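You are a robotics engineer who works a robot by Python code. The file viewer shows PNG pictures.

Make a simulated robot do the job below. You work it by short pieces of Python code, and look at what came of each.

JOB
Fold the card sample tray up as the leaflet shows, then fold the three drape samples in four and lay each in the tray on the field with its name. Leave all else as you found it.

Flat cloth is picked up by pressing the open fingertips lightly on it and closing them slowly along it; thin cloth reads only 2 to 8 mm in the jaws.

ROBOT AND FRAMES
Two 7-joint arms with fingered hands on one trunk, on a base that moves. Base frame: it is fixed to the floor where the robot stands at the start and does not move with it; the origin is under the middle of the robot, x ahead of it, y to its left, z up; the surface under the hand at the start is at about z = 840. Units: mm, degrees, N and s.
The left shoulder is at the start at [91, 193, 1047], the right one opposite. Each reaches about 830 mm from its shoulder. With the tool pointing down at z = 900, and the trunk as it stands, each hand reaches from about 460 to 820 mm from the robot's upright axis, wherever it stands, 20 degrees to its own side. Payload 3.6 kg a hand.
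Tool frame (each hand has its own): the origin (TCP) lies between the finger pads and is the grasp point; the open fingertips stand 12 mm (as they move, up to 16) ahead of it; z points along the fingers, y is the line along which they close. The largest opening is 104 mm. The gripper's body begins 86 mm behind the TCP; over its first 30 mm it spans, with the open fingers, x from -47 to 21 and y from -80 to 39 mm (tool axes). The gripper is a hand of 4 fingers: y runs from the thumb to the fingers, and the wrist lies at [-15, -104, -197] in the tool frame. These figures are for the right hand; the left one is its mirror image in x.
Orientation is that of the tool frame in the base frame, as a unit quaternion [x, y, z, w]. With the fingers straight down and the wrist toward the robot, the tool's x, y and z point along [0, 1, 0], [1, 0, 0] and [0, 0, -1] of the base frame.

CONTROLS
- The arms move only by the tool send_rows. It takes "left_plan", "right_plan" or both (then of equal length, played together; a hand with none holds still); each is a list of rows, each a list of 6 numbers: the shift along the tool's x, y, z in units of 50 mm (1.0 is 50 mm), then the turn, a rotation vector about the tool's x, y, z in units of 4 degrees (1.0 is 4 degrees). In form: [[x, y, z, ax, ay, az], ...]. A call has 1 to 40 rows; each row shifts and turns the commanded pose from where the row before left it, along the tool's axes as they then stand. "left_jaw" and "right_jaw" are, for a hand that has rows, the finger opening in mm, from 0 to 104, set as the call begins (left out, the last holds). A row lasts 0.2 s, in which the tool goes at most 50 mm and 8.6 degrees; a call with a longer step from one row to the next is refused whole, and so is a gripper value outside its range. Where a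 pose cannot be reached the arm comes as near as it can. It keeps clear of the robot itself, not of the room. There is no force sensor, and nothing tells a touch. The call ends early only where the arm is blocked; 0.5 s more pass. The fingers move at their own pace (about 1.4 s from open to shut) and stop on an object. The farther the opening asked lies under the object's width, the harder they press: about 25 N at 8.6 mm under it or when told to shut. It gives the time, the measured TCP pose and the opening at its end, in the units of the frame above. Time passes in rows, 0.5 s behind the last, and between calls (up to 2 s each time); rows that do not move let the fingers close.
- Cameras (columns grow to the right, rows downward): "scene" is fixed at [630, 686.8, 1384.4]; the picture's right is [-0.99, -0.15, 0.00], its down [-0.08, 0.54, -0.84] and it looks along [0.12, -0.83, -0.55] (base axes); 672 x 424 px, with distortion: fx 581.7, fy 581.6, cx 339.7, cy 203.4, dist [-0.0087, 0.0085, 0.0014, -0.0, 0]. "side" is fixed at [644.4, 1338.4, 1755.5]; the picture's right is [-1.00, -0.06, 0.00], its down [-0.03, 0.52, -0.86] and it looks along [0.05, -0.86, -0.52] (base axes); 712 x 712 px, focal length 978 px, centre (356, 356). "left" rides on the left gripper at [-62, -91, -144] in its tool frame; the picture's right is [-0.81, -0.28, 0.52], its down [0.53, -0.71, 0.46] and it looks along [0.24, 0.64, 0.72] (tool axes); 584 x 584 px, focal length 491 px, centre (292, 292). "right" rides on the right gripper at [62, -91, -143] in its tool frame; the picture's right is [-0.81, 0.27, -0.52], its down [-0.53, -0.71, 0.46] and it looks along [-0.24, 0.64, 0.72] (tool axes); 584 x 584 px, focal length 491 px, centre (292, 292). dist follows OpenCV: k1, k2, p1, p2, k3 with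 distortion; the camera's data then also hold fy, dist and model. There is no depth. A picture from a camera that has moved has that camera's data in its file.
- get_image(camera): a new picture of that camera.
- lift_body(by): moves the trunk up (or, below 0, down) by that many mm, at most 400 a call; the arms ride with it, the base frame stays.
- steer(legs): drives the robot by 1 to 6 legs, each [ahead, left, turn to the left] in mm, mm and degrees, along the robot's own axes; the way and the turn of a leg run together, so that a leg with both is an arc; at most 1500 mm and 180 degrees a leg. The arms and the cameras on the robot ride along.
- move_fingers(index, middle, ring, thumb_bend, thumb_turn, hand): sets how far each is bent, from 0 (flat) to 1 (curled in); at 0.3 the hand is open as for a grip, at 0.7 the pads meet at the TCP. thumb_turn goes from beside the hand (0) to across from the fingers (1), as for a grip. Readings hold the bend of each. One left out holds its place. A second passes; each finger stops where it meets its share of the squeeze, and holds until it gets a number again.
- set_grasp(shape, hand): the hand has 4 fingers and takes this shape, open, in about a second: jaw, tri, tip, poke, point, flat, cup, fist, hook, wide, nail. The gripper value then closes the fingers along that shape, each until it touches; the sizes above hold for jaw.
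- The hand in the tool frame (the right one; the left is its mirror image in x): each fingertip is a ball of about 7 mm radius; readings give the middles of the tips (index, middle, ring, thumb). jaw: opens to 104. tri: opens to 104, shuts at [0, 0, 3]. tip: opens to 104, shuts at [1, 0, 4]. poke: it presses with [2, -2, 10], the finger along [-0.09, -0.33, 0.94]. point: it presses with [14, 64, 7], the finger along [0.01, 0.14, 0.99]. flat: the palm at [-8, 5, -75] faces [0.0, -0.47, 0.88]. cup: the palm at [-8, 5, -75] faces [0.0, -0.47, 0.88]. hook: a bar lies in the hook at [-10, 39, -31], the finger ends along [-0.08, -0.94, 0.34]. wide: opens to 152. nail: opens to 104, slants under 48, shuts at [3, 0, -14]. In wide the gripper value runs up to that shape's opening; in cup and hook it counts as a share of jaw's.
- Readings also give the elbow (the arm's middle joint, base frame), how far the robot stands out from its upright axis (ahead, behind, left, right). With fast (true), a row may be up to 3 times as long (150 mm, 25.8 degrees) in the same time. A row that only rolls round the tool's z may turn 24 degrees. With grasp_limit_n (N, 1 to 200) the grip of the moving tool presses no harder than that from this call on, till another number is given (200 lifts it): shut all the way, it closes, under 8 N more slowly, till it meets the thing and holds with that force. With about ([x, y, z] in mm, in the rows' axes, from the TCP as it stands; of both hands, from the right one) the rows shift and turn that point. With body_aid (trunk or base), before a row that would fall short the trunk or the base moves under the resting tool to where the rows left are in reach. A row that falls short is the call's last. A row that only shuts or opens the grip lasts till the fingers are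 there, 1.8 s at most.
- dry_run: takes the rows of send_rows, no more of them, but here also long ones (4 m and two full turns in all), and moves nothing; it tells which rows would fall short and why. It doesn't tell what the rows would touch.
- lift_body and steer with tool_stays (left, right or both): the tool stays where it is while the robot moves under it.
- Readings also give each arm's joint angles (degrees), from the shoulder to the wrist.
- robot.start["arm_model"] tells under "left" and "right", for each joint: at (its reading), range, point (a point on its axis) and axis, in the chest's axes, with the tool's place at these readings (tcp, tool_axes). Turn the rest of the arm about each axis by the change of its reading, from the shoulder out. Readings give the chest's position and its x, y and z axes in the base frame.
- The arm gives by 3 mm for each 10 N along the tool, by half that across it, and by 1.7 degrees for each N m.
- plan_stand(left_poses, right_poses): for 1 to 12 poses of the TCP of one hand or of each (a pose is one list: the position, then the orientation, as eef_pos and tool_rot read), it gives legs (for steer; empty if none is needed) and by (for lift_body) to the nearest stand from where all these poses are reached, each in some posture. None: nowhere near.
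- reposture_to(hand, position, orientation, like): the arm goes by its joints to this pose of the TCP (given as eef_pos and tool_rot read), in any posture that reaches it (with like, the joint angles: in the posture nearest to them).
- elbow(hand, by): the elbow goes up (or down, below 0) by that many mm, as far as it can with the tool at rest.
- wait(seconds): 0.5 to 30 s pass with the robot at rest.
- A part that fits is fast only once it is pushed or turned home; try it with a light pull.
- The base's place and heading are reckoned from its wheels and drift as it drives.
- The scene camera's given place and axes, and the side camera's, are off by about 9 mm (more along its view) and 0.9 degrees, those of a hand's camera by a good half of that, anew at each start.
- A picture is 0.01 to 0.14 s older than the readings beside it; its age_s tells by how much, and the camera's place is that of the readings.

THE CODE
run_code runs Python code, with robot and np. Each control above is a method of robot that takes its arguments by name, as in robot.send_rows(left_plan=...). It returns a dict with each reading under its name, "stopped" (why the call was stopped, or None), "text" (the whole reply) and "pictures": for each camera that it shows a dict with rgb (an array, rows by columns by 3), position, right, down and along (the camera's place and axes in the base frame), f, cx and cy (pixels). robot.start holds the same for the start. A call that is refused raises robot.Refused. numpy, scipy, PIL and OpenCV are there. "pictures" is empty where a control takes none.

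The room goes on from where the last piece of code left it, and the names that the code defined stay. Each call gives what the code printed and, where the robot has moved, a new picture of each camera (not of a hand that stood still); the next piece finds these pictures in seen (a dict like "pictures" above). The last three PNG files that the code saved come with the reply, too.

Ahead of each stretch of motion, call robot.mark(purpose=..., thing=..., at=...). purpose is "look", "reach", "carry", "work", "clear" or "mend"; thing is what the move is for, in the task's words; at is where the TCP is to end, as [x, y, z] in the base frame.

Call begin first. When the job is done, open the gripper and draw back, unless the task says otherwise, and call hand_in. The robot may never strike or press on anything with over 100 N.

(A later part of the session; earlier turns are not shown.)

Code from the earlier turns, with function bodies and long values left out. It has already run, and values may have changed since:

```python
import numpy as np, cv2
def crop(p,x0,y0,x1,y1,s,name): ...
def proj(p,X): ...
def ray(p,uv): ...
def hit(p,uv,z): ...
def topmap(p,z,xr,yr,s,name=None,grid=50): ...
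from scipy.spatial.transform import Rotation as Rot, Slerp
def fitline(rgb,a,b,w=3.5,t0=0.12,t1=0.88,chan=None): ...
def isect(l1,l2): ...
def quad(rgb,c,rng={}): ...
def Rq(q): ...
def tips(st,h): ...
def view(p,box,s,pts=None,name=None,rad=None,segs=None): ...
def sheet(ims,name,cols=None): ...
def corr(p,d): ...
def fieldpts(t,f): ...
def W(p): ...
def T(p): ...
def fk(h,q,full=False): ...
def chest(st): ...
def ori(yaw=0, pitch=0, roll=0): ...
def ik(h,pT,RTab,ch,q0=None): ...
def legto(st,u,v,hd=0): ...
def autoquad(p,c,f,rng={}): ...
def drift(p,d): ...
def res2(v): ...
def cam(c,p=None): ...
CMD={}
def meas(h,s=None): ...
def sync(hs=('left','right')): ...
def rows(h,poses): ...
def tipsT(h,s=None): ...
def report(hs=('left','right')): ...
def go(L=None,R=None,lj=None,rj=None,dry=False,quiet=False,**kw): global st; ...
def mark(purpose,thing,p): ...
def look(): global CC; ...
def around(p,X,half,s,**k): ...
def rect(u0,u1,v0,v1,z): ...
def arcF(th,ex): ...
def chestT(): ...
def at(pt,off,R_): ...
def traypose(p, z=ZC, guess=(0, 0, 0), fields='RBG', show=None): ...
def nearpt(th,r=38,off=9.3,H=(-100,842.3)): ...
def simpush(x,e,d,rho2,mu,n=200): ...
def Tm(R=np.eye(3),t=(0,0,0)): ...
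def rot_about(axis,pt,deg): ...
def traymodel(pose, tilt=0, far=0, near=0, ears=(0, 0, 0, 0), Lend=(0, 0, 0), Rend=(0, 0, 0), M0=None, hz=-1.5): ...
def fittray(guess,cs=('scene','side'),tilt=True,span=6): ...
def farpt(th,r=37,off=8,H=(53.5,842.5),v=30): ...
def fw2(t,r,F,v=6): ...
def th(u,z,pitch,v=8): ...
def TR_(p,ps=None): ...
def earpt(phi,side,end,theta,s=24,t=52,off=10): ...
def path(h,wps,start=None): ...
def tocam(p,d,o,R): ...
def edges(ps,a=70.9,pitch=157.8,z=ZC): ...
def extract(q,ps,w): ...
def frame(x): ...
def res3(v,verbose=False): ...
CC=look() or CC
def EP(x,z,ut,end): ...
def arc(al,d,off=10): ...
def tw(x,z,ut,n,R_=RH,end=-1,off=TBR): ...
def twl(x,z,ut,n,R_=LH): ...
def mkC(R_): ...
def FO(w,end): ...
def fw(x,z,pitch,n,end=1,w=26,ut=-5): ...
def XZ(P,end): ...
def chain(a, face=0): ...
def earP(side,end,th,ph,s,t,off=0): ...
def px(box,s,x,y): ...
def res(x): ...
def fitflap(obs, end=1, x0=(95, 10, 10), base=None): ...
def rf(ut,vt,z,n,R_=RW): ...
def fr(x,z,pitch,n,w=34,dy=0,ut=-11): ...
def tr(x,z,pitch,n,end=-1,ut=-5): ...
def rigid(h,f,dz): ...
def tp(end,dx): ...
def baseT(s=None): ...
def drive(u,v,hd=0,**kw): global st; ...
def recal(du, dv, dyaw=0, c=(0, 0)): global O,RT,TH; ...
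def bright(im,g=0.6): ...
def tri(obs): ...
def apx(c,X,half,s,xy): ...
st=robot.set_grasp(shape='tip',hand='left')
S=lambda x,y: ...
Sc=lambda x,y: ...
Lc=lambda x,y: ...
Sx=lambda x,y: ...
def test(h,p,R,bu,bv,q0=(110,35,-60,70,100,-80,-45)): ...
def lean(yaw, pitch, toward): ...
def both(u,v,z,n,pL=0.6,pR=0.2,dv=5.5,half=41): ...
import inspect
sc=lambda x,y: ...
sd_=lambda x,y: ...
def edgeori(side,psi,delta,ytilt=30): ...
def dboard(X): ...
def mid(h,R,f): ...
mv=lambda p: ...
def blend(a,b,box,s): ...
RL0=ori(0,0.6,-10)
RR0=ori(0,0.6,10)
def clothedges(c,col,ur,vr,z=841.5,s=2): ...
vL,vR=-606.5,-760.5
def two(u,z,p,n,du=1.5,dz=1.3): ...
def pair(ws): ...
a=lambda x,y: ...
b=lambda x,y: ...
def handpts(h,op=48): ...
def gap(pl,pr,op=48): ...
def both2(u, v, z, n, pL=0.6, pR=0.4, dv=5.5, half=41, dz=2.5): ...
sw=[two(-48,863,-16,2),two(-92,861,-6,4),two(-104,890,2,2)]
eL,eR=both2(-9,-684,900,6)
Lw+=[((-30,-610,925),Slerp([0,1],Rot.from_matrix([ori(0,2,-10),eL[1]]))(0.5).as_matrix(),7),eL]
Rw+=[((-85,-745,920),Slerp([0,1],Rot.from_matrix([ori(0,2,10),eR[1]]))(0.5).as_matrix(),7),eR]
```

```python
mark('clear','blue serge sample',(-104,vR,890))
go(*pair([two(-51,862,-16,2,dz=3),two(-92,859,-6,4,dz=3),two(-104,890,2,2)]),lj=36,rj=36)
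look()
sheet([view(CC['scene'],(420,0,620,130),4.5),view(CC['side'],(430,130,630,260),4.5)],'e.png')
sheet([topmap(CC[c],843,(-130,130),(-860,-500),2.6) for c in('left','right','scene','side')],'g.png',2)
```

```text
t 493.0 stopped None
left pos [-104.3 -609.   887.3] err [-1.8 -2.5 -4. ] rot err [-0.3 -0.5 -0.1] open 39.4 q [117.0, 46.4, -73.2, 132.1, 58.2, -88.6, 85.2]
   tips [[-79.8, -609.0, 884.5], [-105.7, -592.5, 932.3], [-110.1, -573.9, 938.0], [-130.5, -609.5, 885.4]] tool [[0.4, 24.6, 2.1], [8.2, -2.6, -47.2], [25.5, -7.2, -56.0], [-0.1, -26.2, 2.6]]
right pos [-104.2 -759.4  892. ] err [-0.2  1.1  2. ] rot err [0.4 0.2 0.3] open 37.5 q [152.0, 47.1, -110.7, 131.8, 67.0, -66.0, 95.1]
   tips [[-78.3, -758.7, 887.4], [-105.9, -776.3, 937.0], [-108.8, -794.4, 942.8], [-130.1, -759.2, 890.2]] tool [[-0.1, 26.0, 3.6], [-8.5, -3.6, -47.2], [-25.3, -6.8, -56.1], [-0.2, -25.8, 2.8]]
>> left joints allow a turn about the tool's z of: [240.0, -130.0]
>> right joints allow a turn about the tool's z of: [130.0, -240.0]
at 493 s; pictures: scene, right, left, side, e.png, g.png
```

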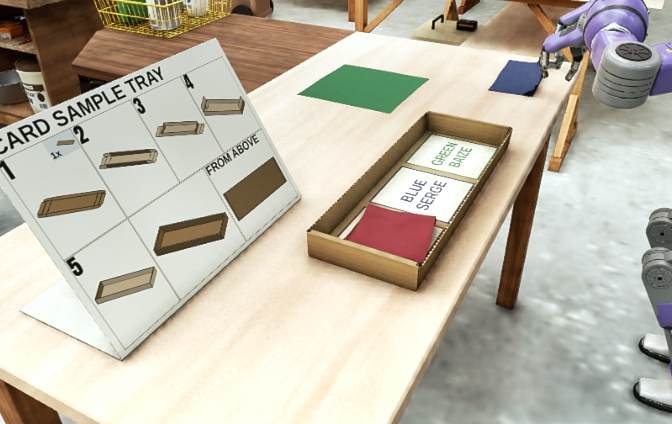

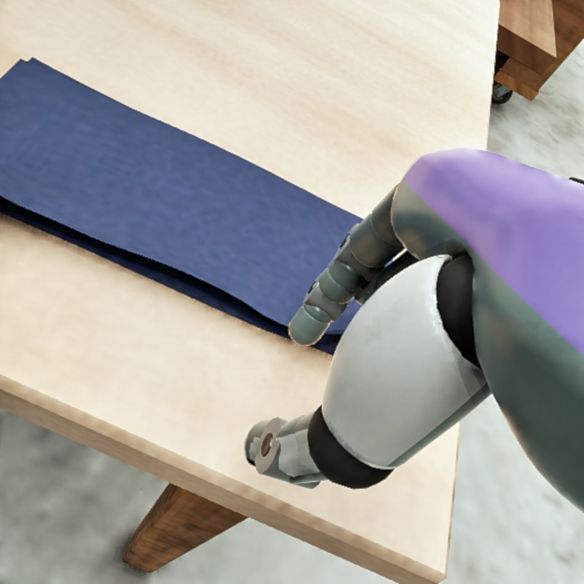

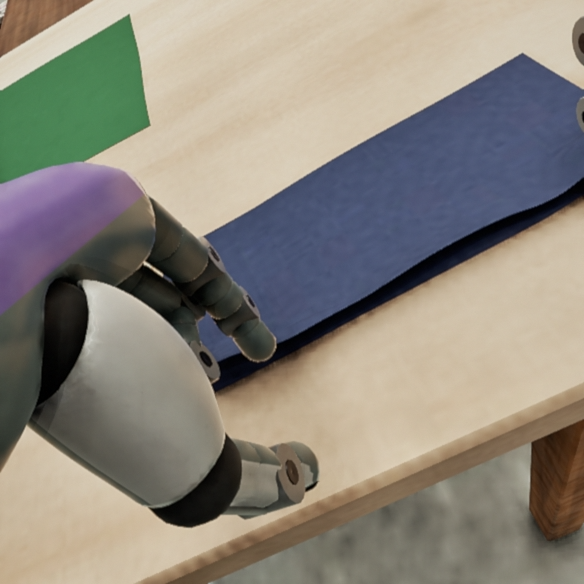

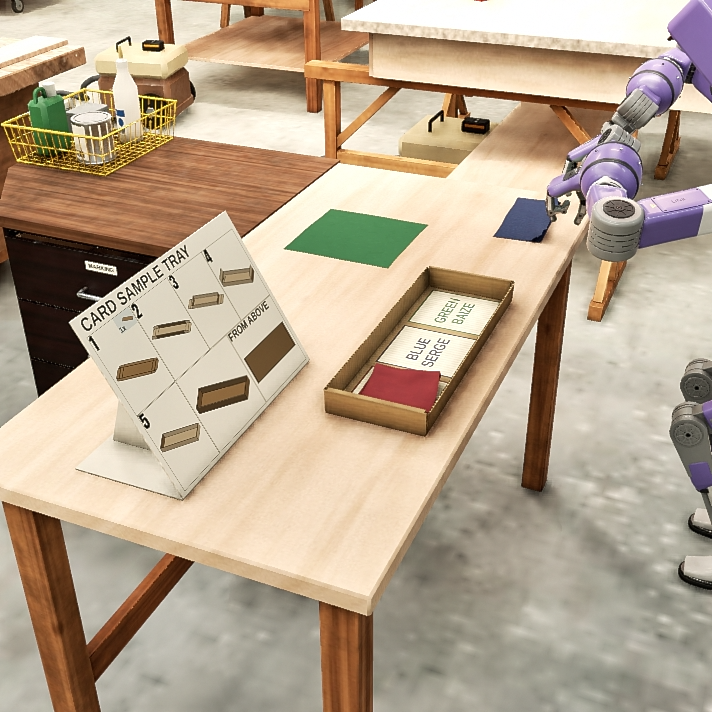

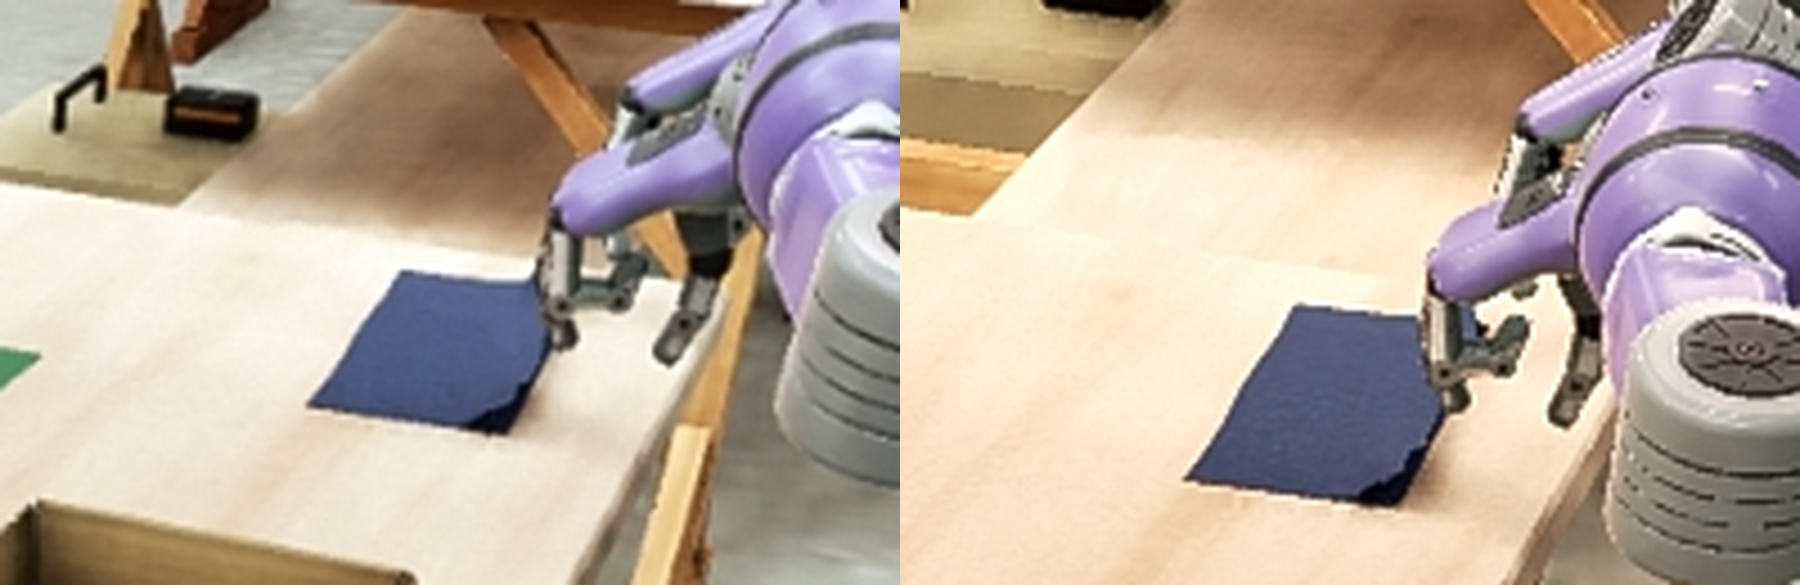

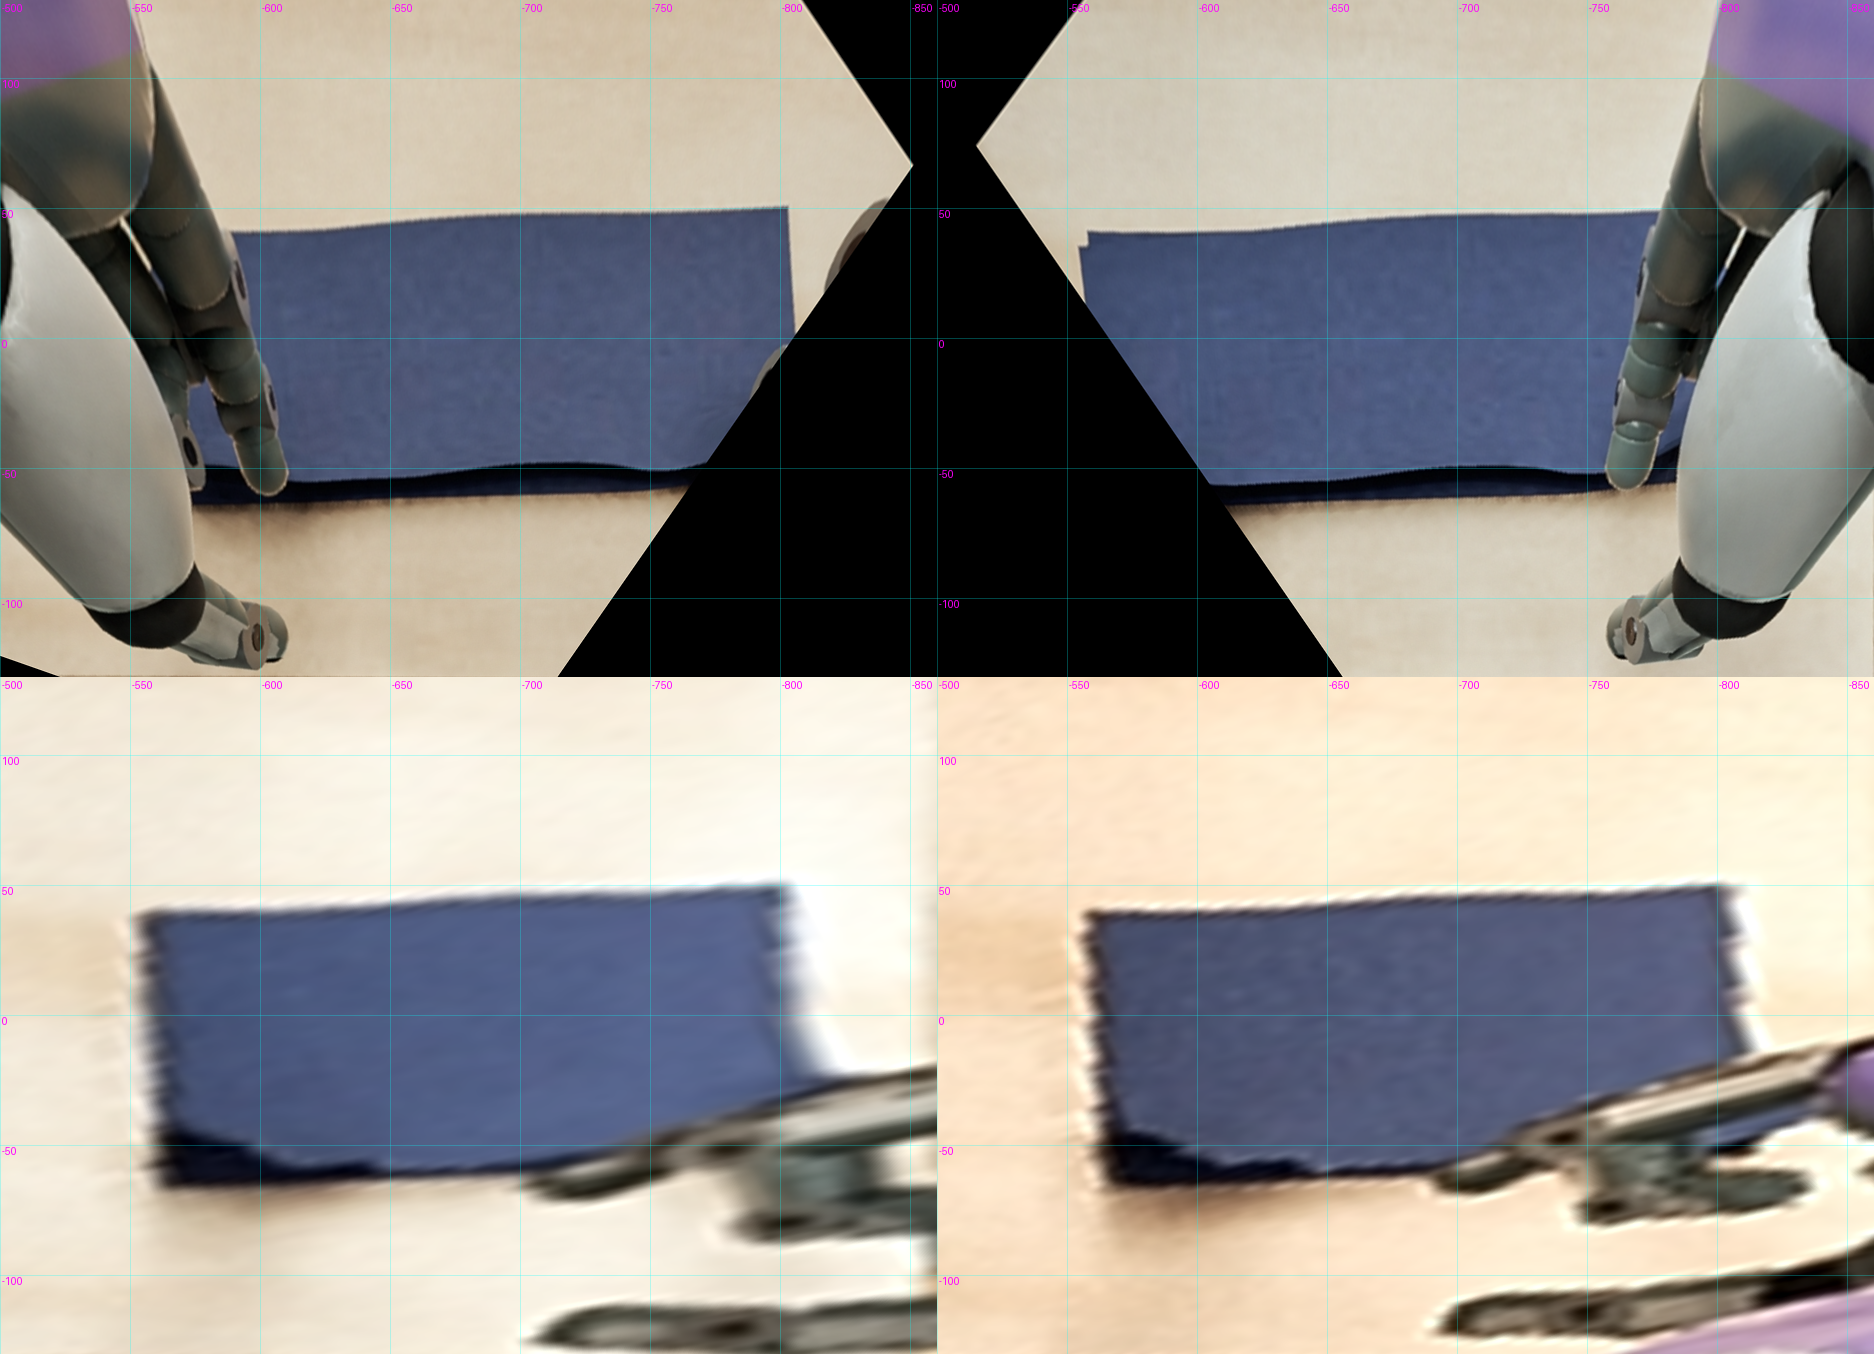

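```python
sheet([bright(view(CC['scene'],(500,60,560,110),15)),bright(view(CC['side'],(510,205,570,255),15))],'e.png')
sheet([bright(view(CC['left'],(200,150,584,400),2.4)),bright(view(CC['right'],(0,150,384,400),2.4))],'g.png')
```

```text
at 493 s; pictures: e.png, g.png
```

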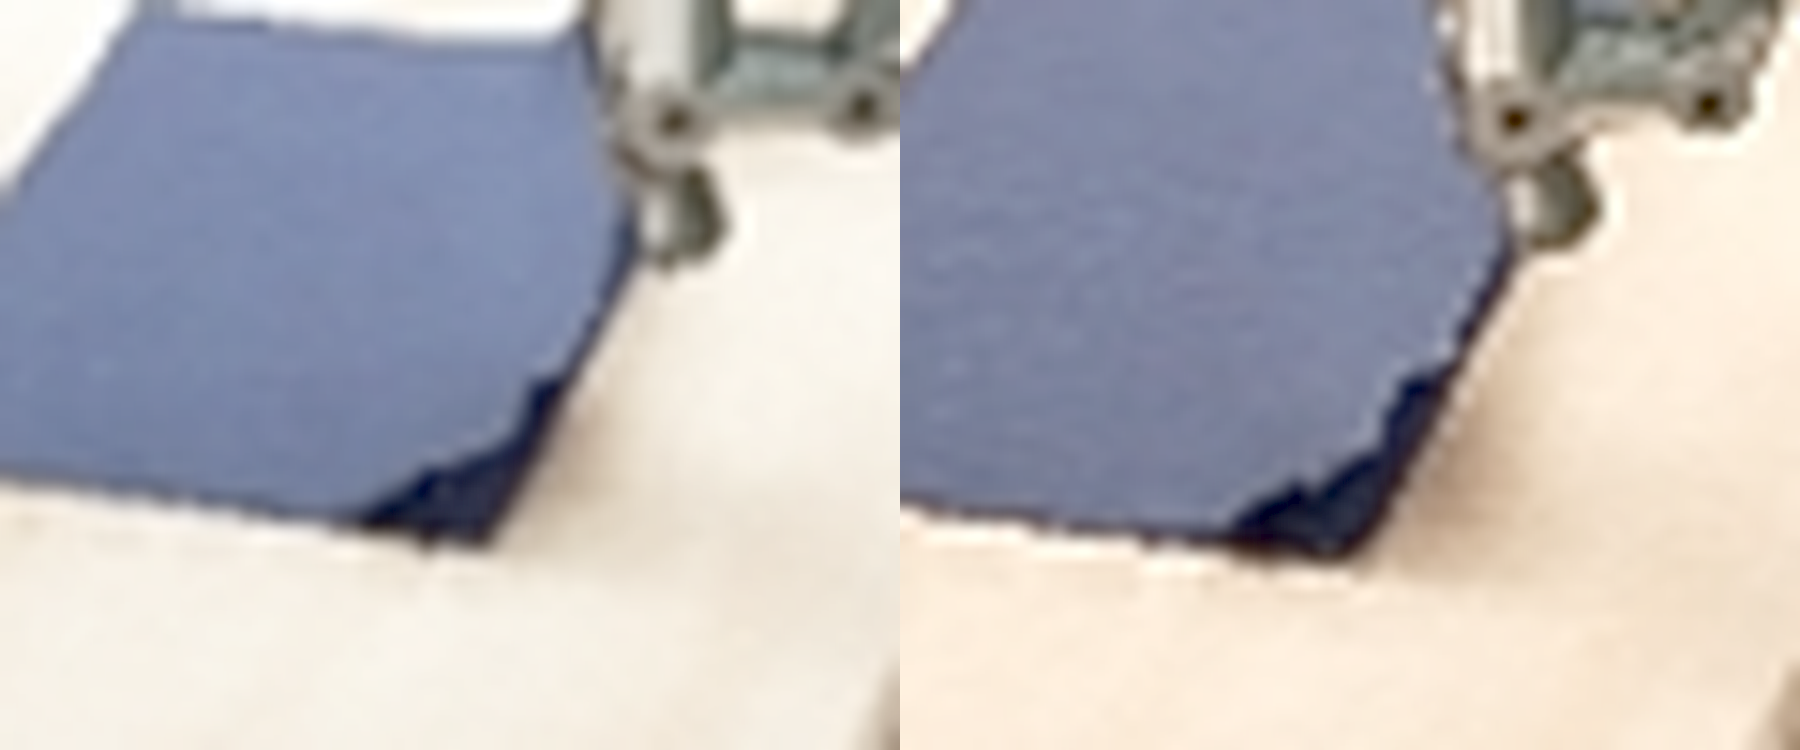

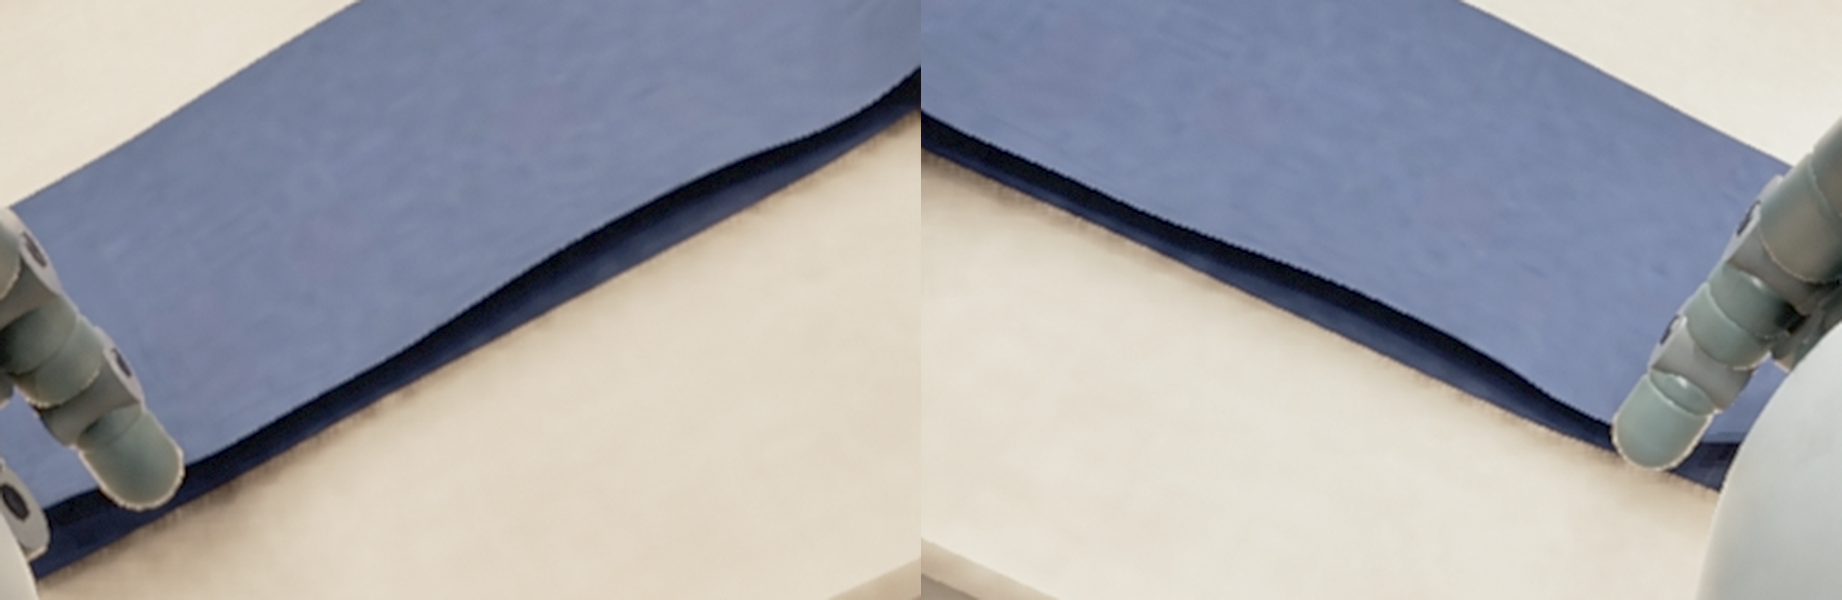

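```python
def onplane(c,uv,ax,val):
    p=CC[c]; d=ray(p,np.array(uv,float)); t=(val-p['position'][ax])/d[ax]; return (p['position']+t*d).round(1)
a=lambda x,y:(x/15+500-.5,y/15+60-.5); b=lambda x,y:((x-900)/15+510-.5,y/15+205-.5)
for nm,pa,pb in(('liftoff',(355,518),(1222,525)),('k1',(435,468),(1300,478)),('k2',(500,440),(1370,440)),('crest',(550,378),(1425,372)),('corner',(492,547),(1358,560))):
    print(nm,tri([('scene',a(*pa)),('side',b(*pb))]),onplane('scene',a(*pa),1,-562),onplane('side',b(*pb),1,-562))
print(CC['left']['position'],CC['right']['position'])
```

```text
liftoff (array([ -37.9, -602.3,  829.5]), [0.2, 0.2]) [ -45.2 -562.   845. ] [ -46.4 -562.   848.2]
k1 (array([ -51.4, -590.1,  844.8]), [0.1, 0.1]) [ -56.1 -562.   855.4] [ -57.3 -562.   857.6]
k2 (array([ -58.1, -605.8,  845.5]), [0.2, 0.2]) [ -65.2 -562.   861.8] [ -67.  -562.   865.3]
crest (array([ -62.4, -618.6,  852.2]), [0.0, 0.0]) [ -71.1 -562.   873.2] [ -74.  -562.   877.3]
corner (array([ -63.7, -579.9,  837.5]), [0.3, 0.3]) [ -67.  -562.   844.1] [ -67.  -562.   846.2]
[-188.43963381 -654.65668352 1036.45893905] [-192.63339797 -725.37012608 1050.36204352]
at 493 s; pictures: none, as the robot has not moved
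```

```python
def idxpose(h,tip,p,n):
    R=ori(0,p,-10 if h=='left' else 10); t=np.array(st[h+'_fingertips'][0]); bias=np.array([-2,-2.5,-3.5]) if h=='left' else np.array([-0.5,1.3,1.8])
    return (np.array(tip,float)-R@t-bias,R,n)
Lw=[idxpose('left',(-61,-616,880),6,2),idxpose('left',(-72,-616,865),8,2),idxpose('left',(-79,-616,848.5),8,3)]
Rw=[idxpose('right',(-55,-751,880),6,2),idxpose('right',(-66,-751,865),8,2),idxpose('right',(-73,-751,848.5),8,3)]
print([int(gap(a,b)) for a,b in zip(path('left',Lw),path('right',Rw))])
mark('work','blue serge sample',Rw[-1][0])
go(Lw,Rw)
look()
sheet([view(CC['scene'],(420,0,620,130),4.5),view(CC['side'],(430,130,630,260),4.5)],'e.png')
sheet([bright(topmap(CC[c],843,(-130,130),(-860,-500),2.6)) for c in('left','right')],'g.png',2)
```

```text
[33, 27, 27, 27, 27, 27, 27]
t 494.7 stopped None
left pos [-102.8 -617.2  853.8] err [-1.7 -3.7 -3.7] rot err [-0.1 -0.7 -0.2] open 39.4 q [114.1, 44.2, -74.2, 127.4, 60.0, -87.5, 83.3]
   tips [[-78.7, -617.2, 848.6], [-99.6, -600.9, 898.8], [-103.4, -582.3, 905.0], [-129.1, -617.7, 854.6]] tool [[0.4, 24.6, 2.1], [8.2, -2.6, -47.2], [25.5, -7.2, -56.0], [-0.1, -26.2, 2.6]]
right pos [ -99.2 -751.3  855.5] err [-1.4  1.5  1.7] rot err [ 0.1 -0.   0.3] open 37.5 q [148.3, 43.7, -112.6, 126.4, 69.5, -63.4, 92.9]
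   tips [[-73.9, -750.6, 848.4], [-96.4, -767.9, 900.5], [-98.7, -786.0, 906.7], [-125.1, -751.1, 856.3]] tool [[-0.1, 26.0, 3.6], [-8.5, -3.6, -47.2], [-25.3, -6.8, -56.1], [-0.2, -25.8, 2.8]]
>> left joints allow a turn about the tool's z of: [230.0, -140.0]
>> right joints allow a turn about the tool's z of: [140.0, -230.0]
at 495 s; pictures: scene, right, left, side, e.png, g.png
```

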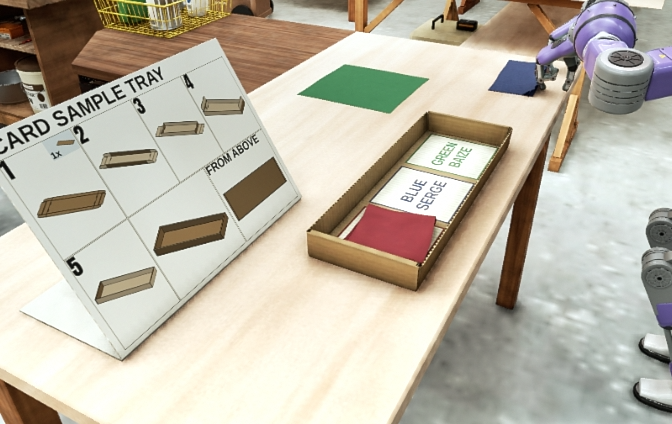

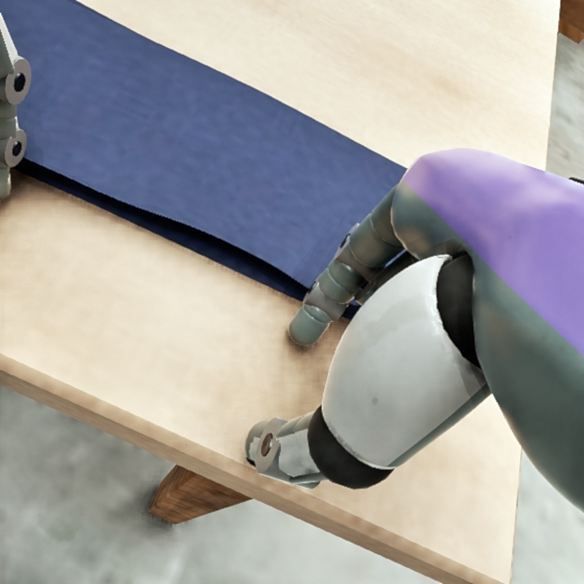

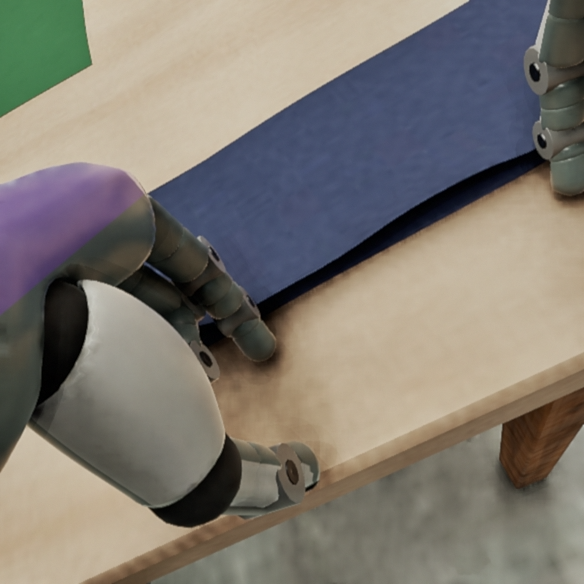

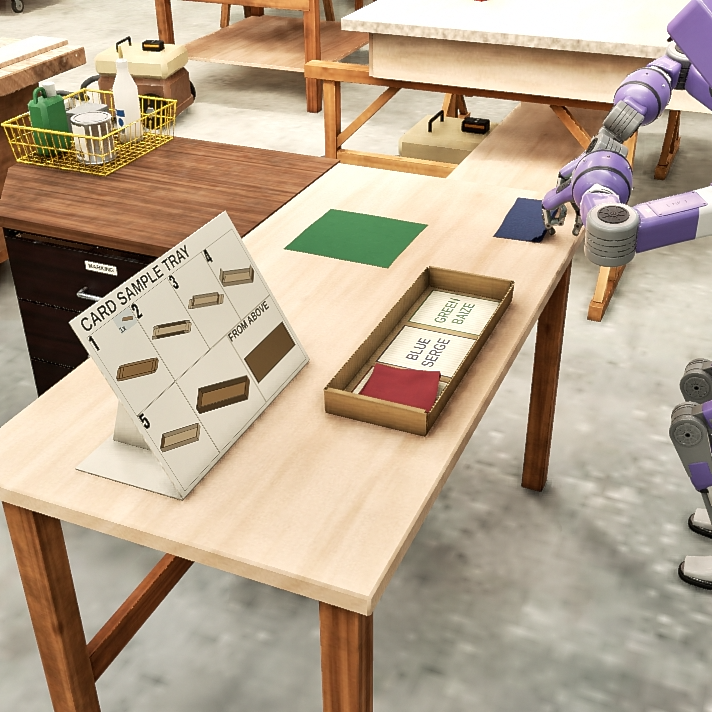

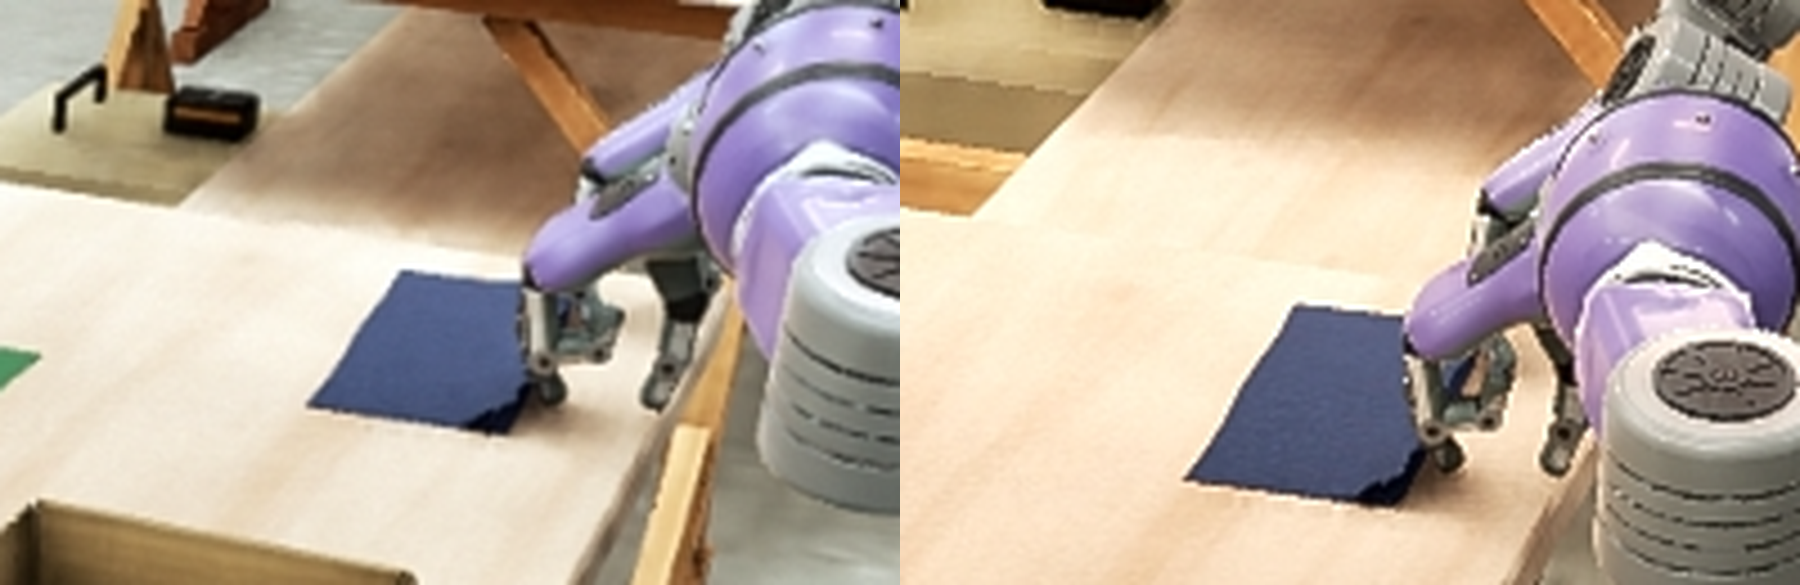

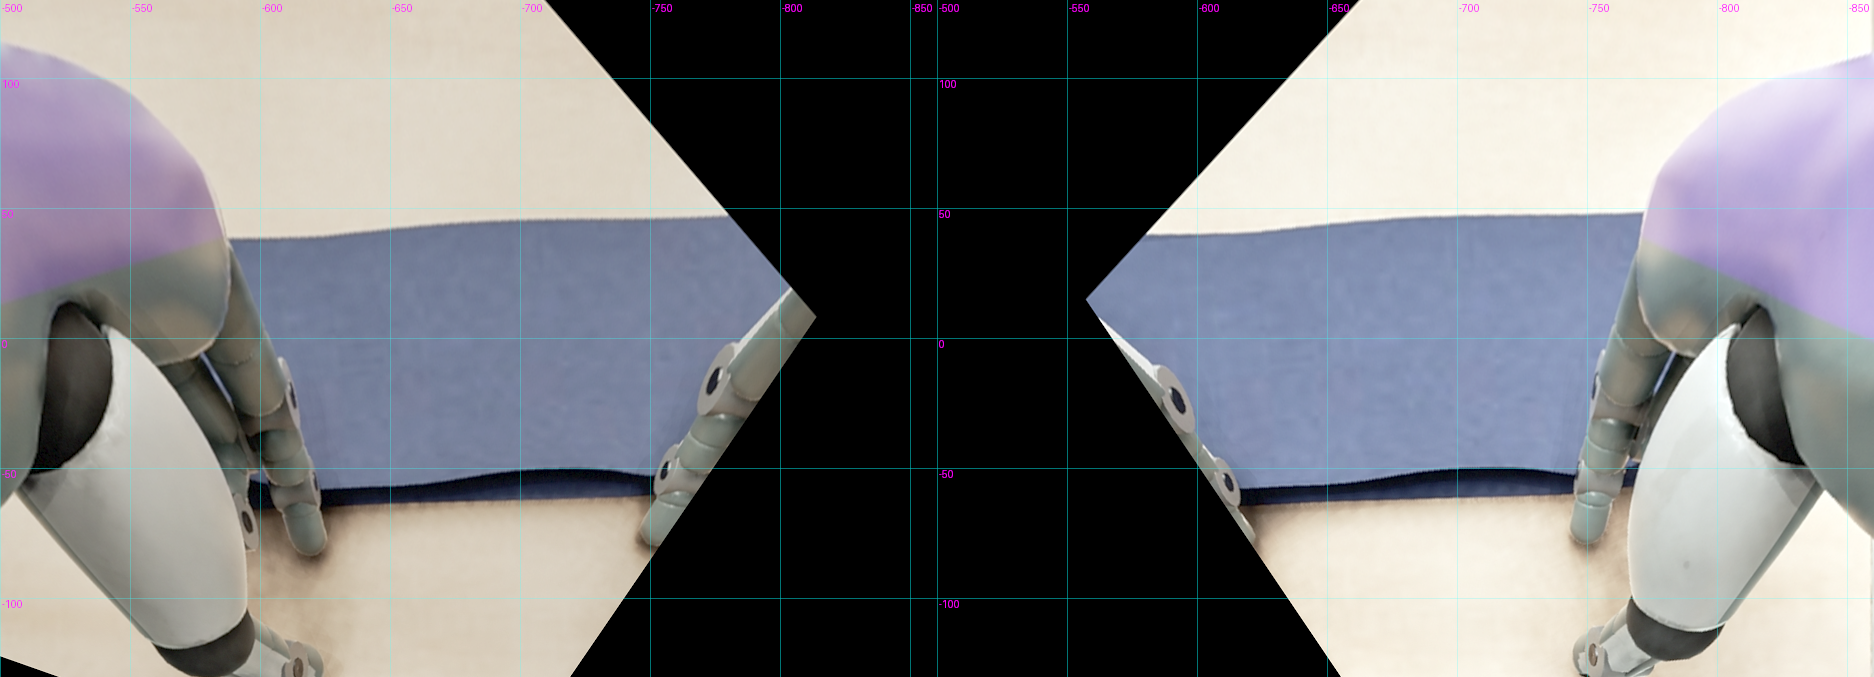

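```python
Cold={c:CC[c] for c in CC}
RLs=lean(-90,0.5,-6); RRs=lean(90,0.5,-6)
pL=CMD['left'][0]; pR_=CMD['right'][0]
Lw=[(pL+[-3,0,36],None,2),((-60,-606,900),mid('left',RLs,0.55),7),((-22,-604,880),RLs,5)]
Rw=[(pR_+[-3,0,36],None,2),((-56,-762,897),mid('right',RRs,0.55),7),((-18,-764,877),RRs,5)]
print([int(gap(a,b,60)) for a,b in zip(path('left',Lw),path('right',Rw))])
r=go(Lw,Rw,dry=True)
if 'every row' in r['text']:
    mark('mend','blue serge sample',Rw[-1][0])
    go(Lw,Rw,lj=60,rj=60)
look()
sheet([bright(view(CC[c],(0,0,584,584),1.6)) for c in('left','right')],'e.png')
sheet([bright(topmap(CC[c],843,(-130,130),(-860,-500),2.6)) for c in('left','right')],'g.png',2)
```

```text
[27, 27, 42, 62, 83, 80, 72, 64, 57, 50, 44, 40, 39, 39]
left rows 14 max step [20.2  8.3]
right rows 14 max step [20.2  8.3]
every row is in reach
left fingertips at the last pose, as now bent (base frame): [[383.0, -766.0, 874.0], [396.0, -741.0, 924.0], [411.0, -743.0, 935.0], [401.0, -718.0, 874.0]]
right fingertips at the last pose, as now bent (base frame): [[352.0, -867.0, 874.0], [346.0, -895.0, 926.0], [359.0, -903.0, 937.0], [335.0, -915.0, 876.0]]
t 498.2 stopped None
left pos [ -25.4 -606.8  876.6] err [-3.4 -2.8 -3.4] rot err [-0.1 -0.6 -0.4] open 56.7 q [112.8, 39.2, -66.5, 91.7, 100.1, -73.9, -43.7]
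   tips [[-25.0, -643.6, 873.2], [-22.6, -604.5, 924.4], [-6.4, -600.1, 935.2], [-25.0, -568.0, 873.6]] tool [[0.2, 36.8, 3.2], [8.2, -2.6, -47.2], [25.5, -7.2, -56.0], [-0.2, -38.8, 3.2]]
right pos [ -19.4 -762.9  877.2] err [-1.4  1.1  0.2] rot err [0.2 0.1 0.7] open 57.6 q [132.2, 41.5, -95.0, 89.2, 118.8, -60.0, -51.6]
   tips [[-19.5, -725.7, 872.7], [-15.8, -766.3, 925.0], [0.1, -769.2, 935.6], [-19.0, -800.6, 874.4]] tool [[0.1, 37.3, 4.3], [-8.5, -3.6, -47.2], [-25.3, -6.8, -56.1], [0.3, -37.7, 3.0]]
>> left joints allow a turn about the tool's z of: [130.0, -200.0]
>> right joints allow a turn about the tool's z of: [200.0, -130.0]
at 498 s; pictures: scene, right, left, side, e.png, g.png
```

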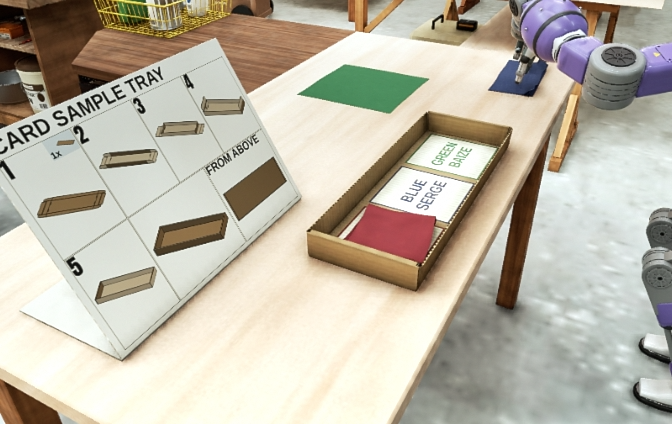

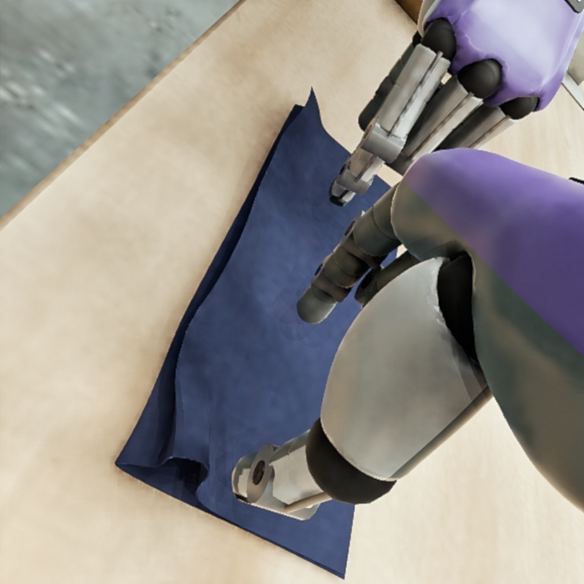

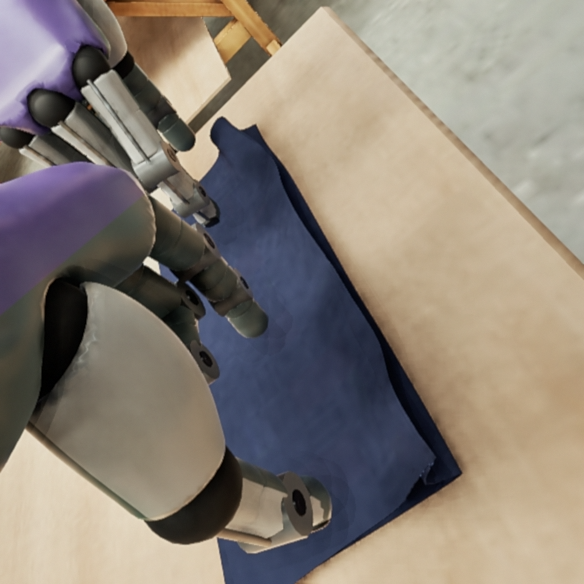

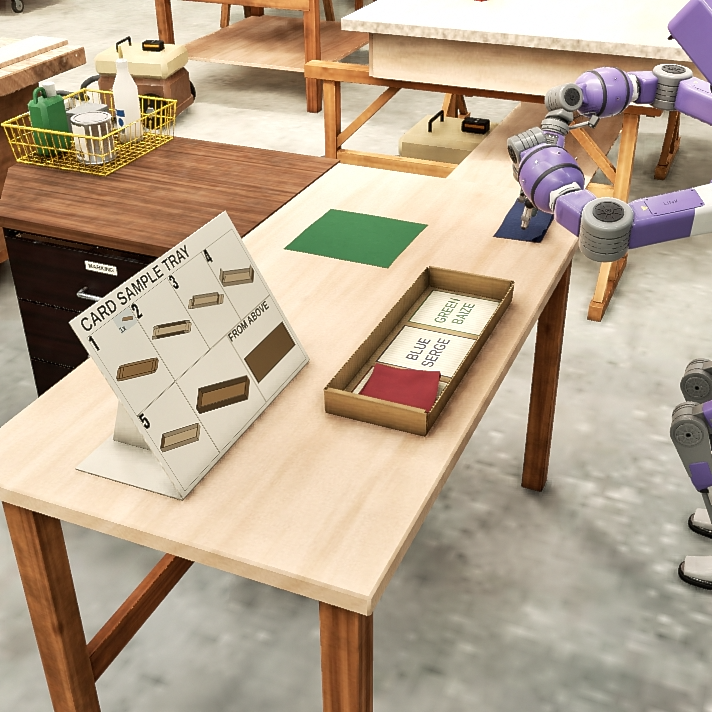

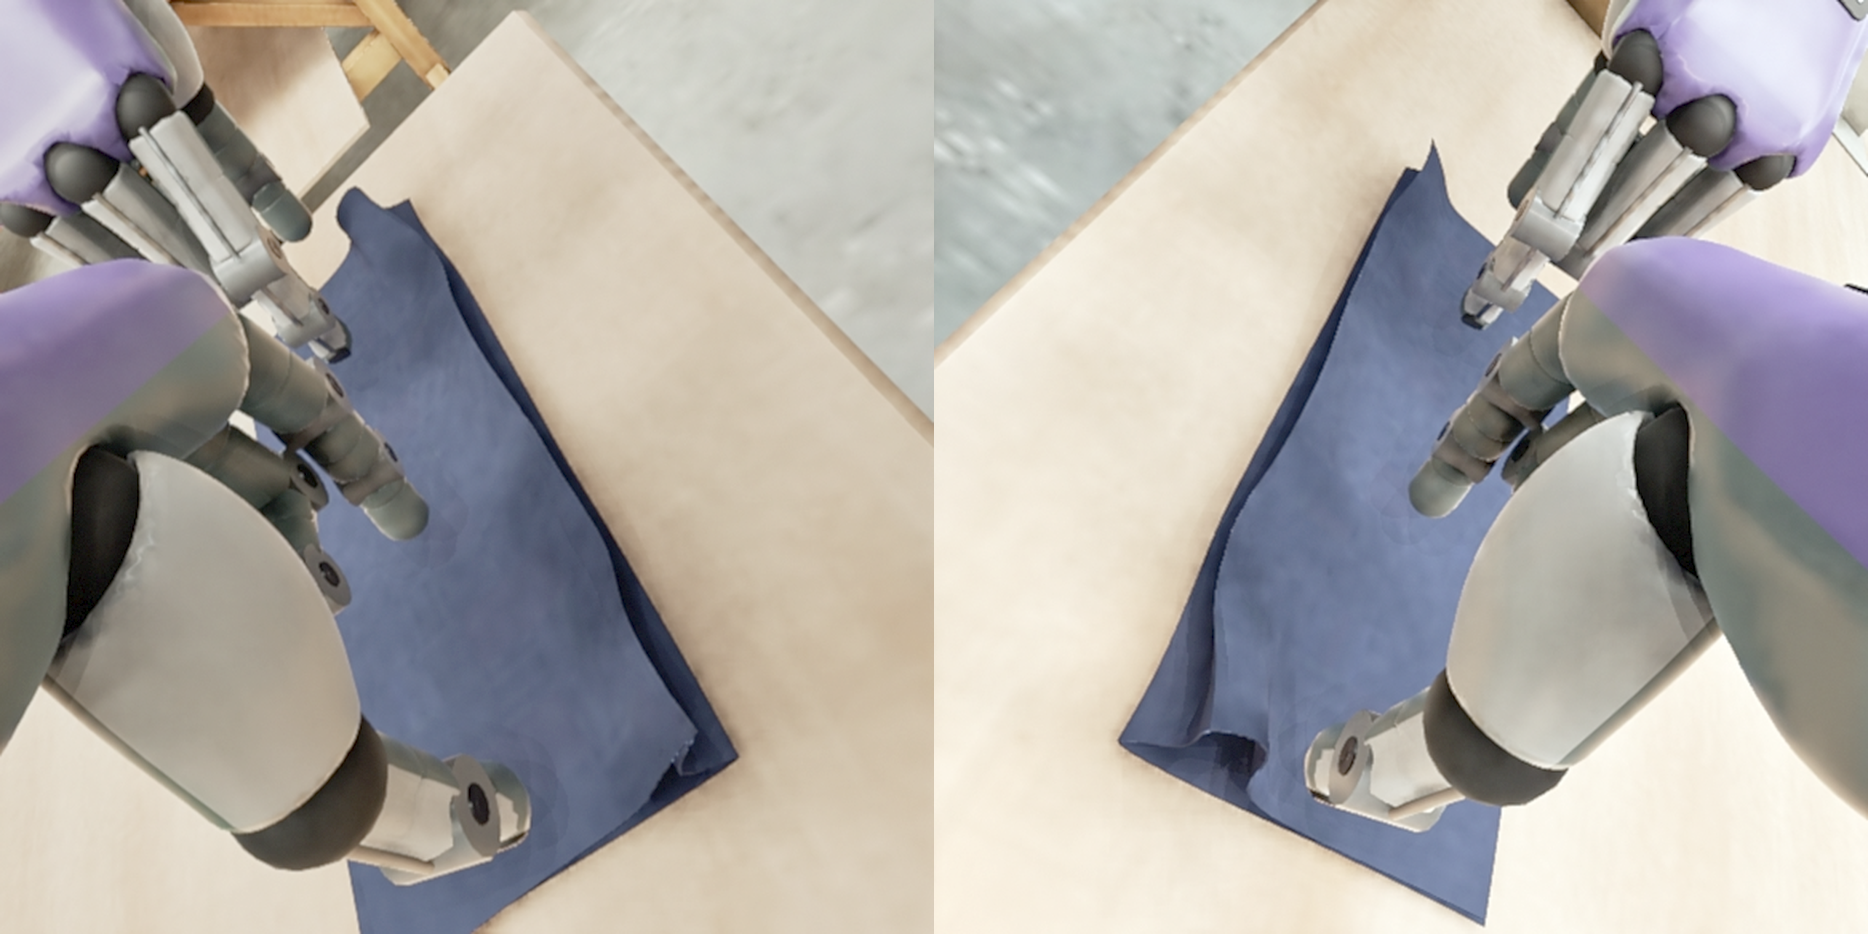

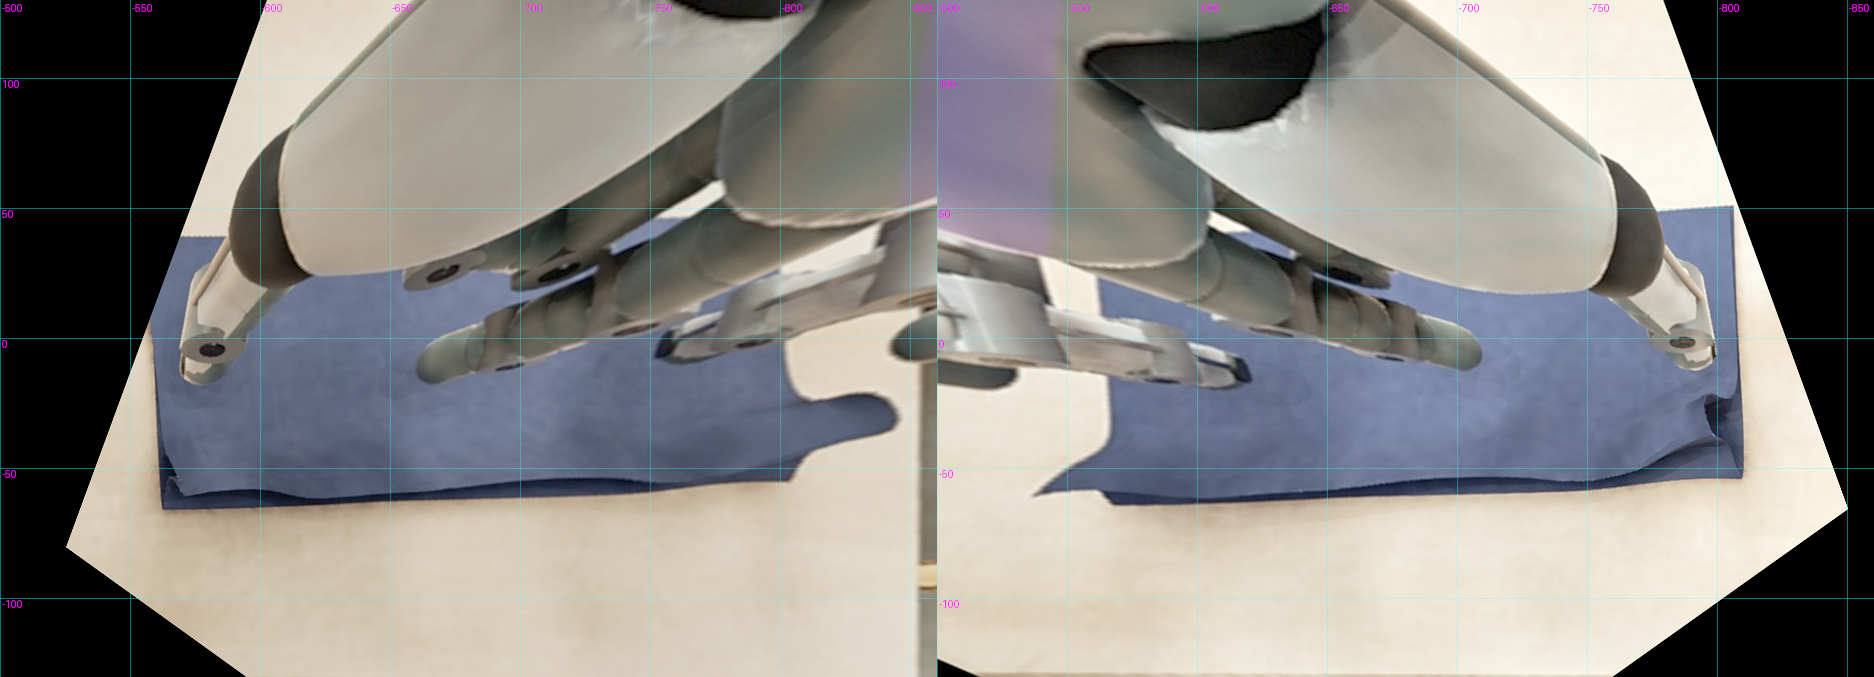

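```python
gL=np.array([1.5,-606.5,852.3]); gR=np.array([7.5,-760.5,850.8])
Lw=[((-8,-606,886),mid('left',RL0,0.5),6),(gL+[0,0,14],RL0,6),(gL,RL0,3)]
Rw=[((-3,-762,883),mid('right',RR0,0.5),6),(gR+[0,0,14],RR0,6),(gR,RR0,3)]
print([int(gap(a,b,50)) for a,b in zip(path('left',Lw),path('right',Rw))])
r=go(Lw,Rw,dry=True)
if 'every row' in r['text']:
    mark('mend','blue serge sample',gR)
    go(Lw,Rw,lj=40,rj=40)
look()
sheet([bright(topmap(CC[c],843,(-130,130),(-860,-500),2.6)) for c in('left','right')],'g.png',2)
```

```text
[49, 50, 53, 58, 64, 71, 80, 90, 101, 81, 60, 41, 41, 41, 41]
left rows 15 max step [5.2 7.6]
right rows 15 max step [5.3 7.6]
every row is in reach
left fingertips at the last pose, as now bent (base frame): [[447.0, -767.0, 846.0], [416.0, -736.0, 894.0], [418.0, -718.0, 900.0], [377.0, -740.0, 846.0]]
right fingertips at the last pose, as now bent (base frame): [[404.0, -907.0, 848.0], [359.0, -910.0, 897.0], [351.0, -926.0, 903.0], [333.0, -882.0, 850.0]]
t 501.7 stopped None
left pos [-2.000e-01 -6.109e+02  8.535e+02] err [-1.7 -4.4  1.2] rot err [-0.3 -0.7 -0.1] open 39.2 q [111.9, 40.0, -73.5, 109.8, 51.8, -77.7, 71.3]
   tips [[26.6, -612.1, 849.7], [-4.6, -593.2, 898.7], [-7.4, -575.8, 904.0], [-28.1, -611.7, 850.7]] tool [[-0.4, 26.8, 4.0], [9.4, -4.3, -47.6], [25.5, -7.2, -56.0], [-0.3, -27.9, 2.9]]
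right pos [   6.6 -758.2  852.8] err [-0.9  2.3  2. ] rot err [ 0.1 -0.2  0.5] open 41.1 q [143.6, 38.8, -113.6, 107.9, 64.2, -54.5, 84.0]
   tips [[34.4, -757.4, 848.9], [3.5, -774.9, 897.8], [0.5, -793.0, 903.6], [-21.7, -757.6, 849.1]] tool [[-0.1, 27.8, 3.7], [-8.5, -3.6, -47.2], [-25.3, -6.8, -56.1], [0.1, -28.3, 4.0]]
>> left joints allow a turn about the tool's z of: [160.0, -140.0]
>> right joints allow a turn about the tool's z of: [140.0, -150.0]
at 502 s; pictures: scene, right, left, side, g.png
```

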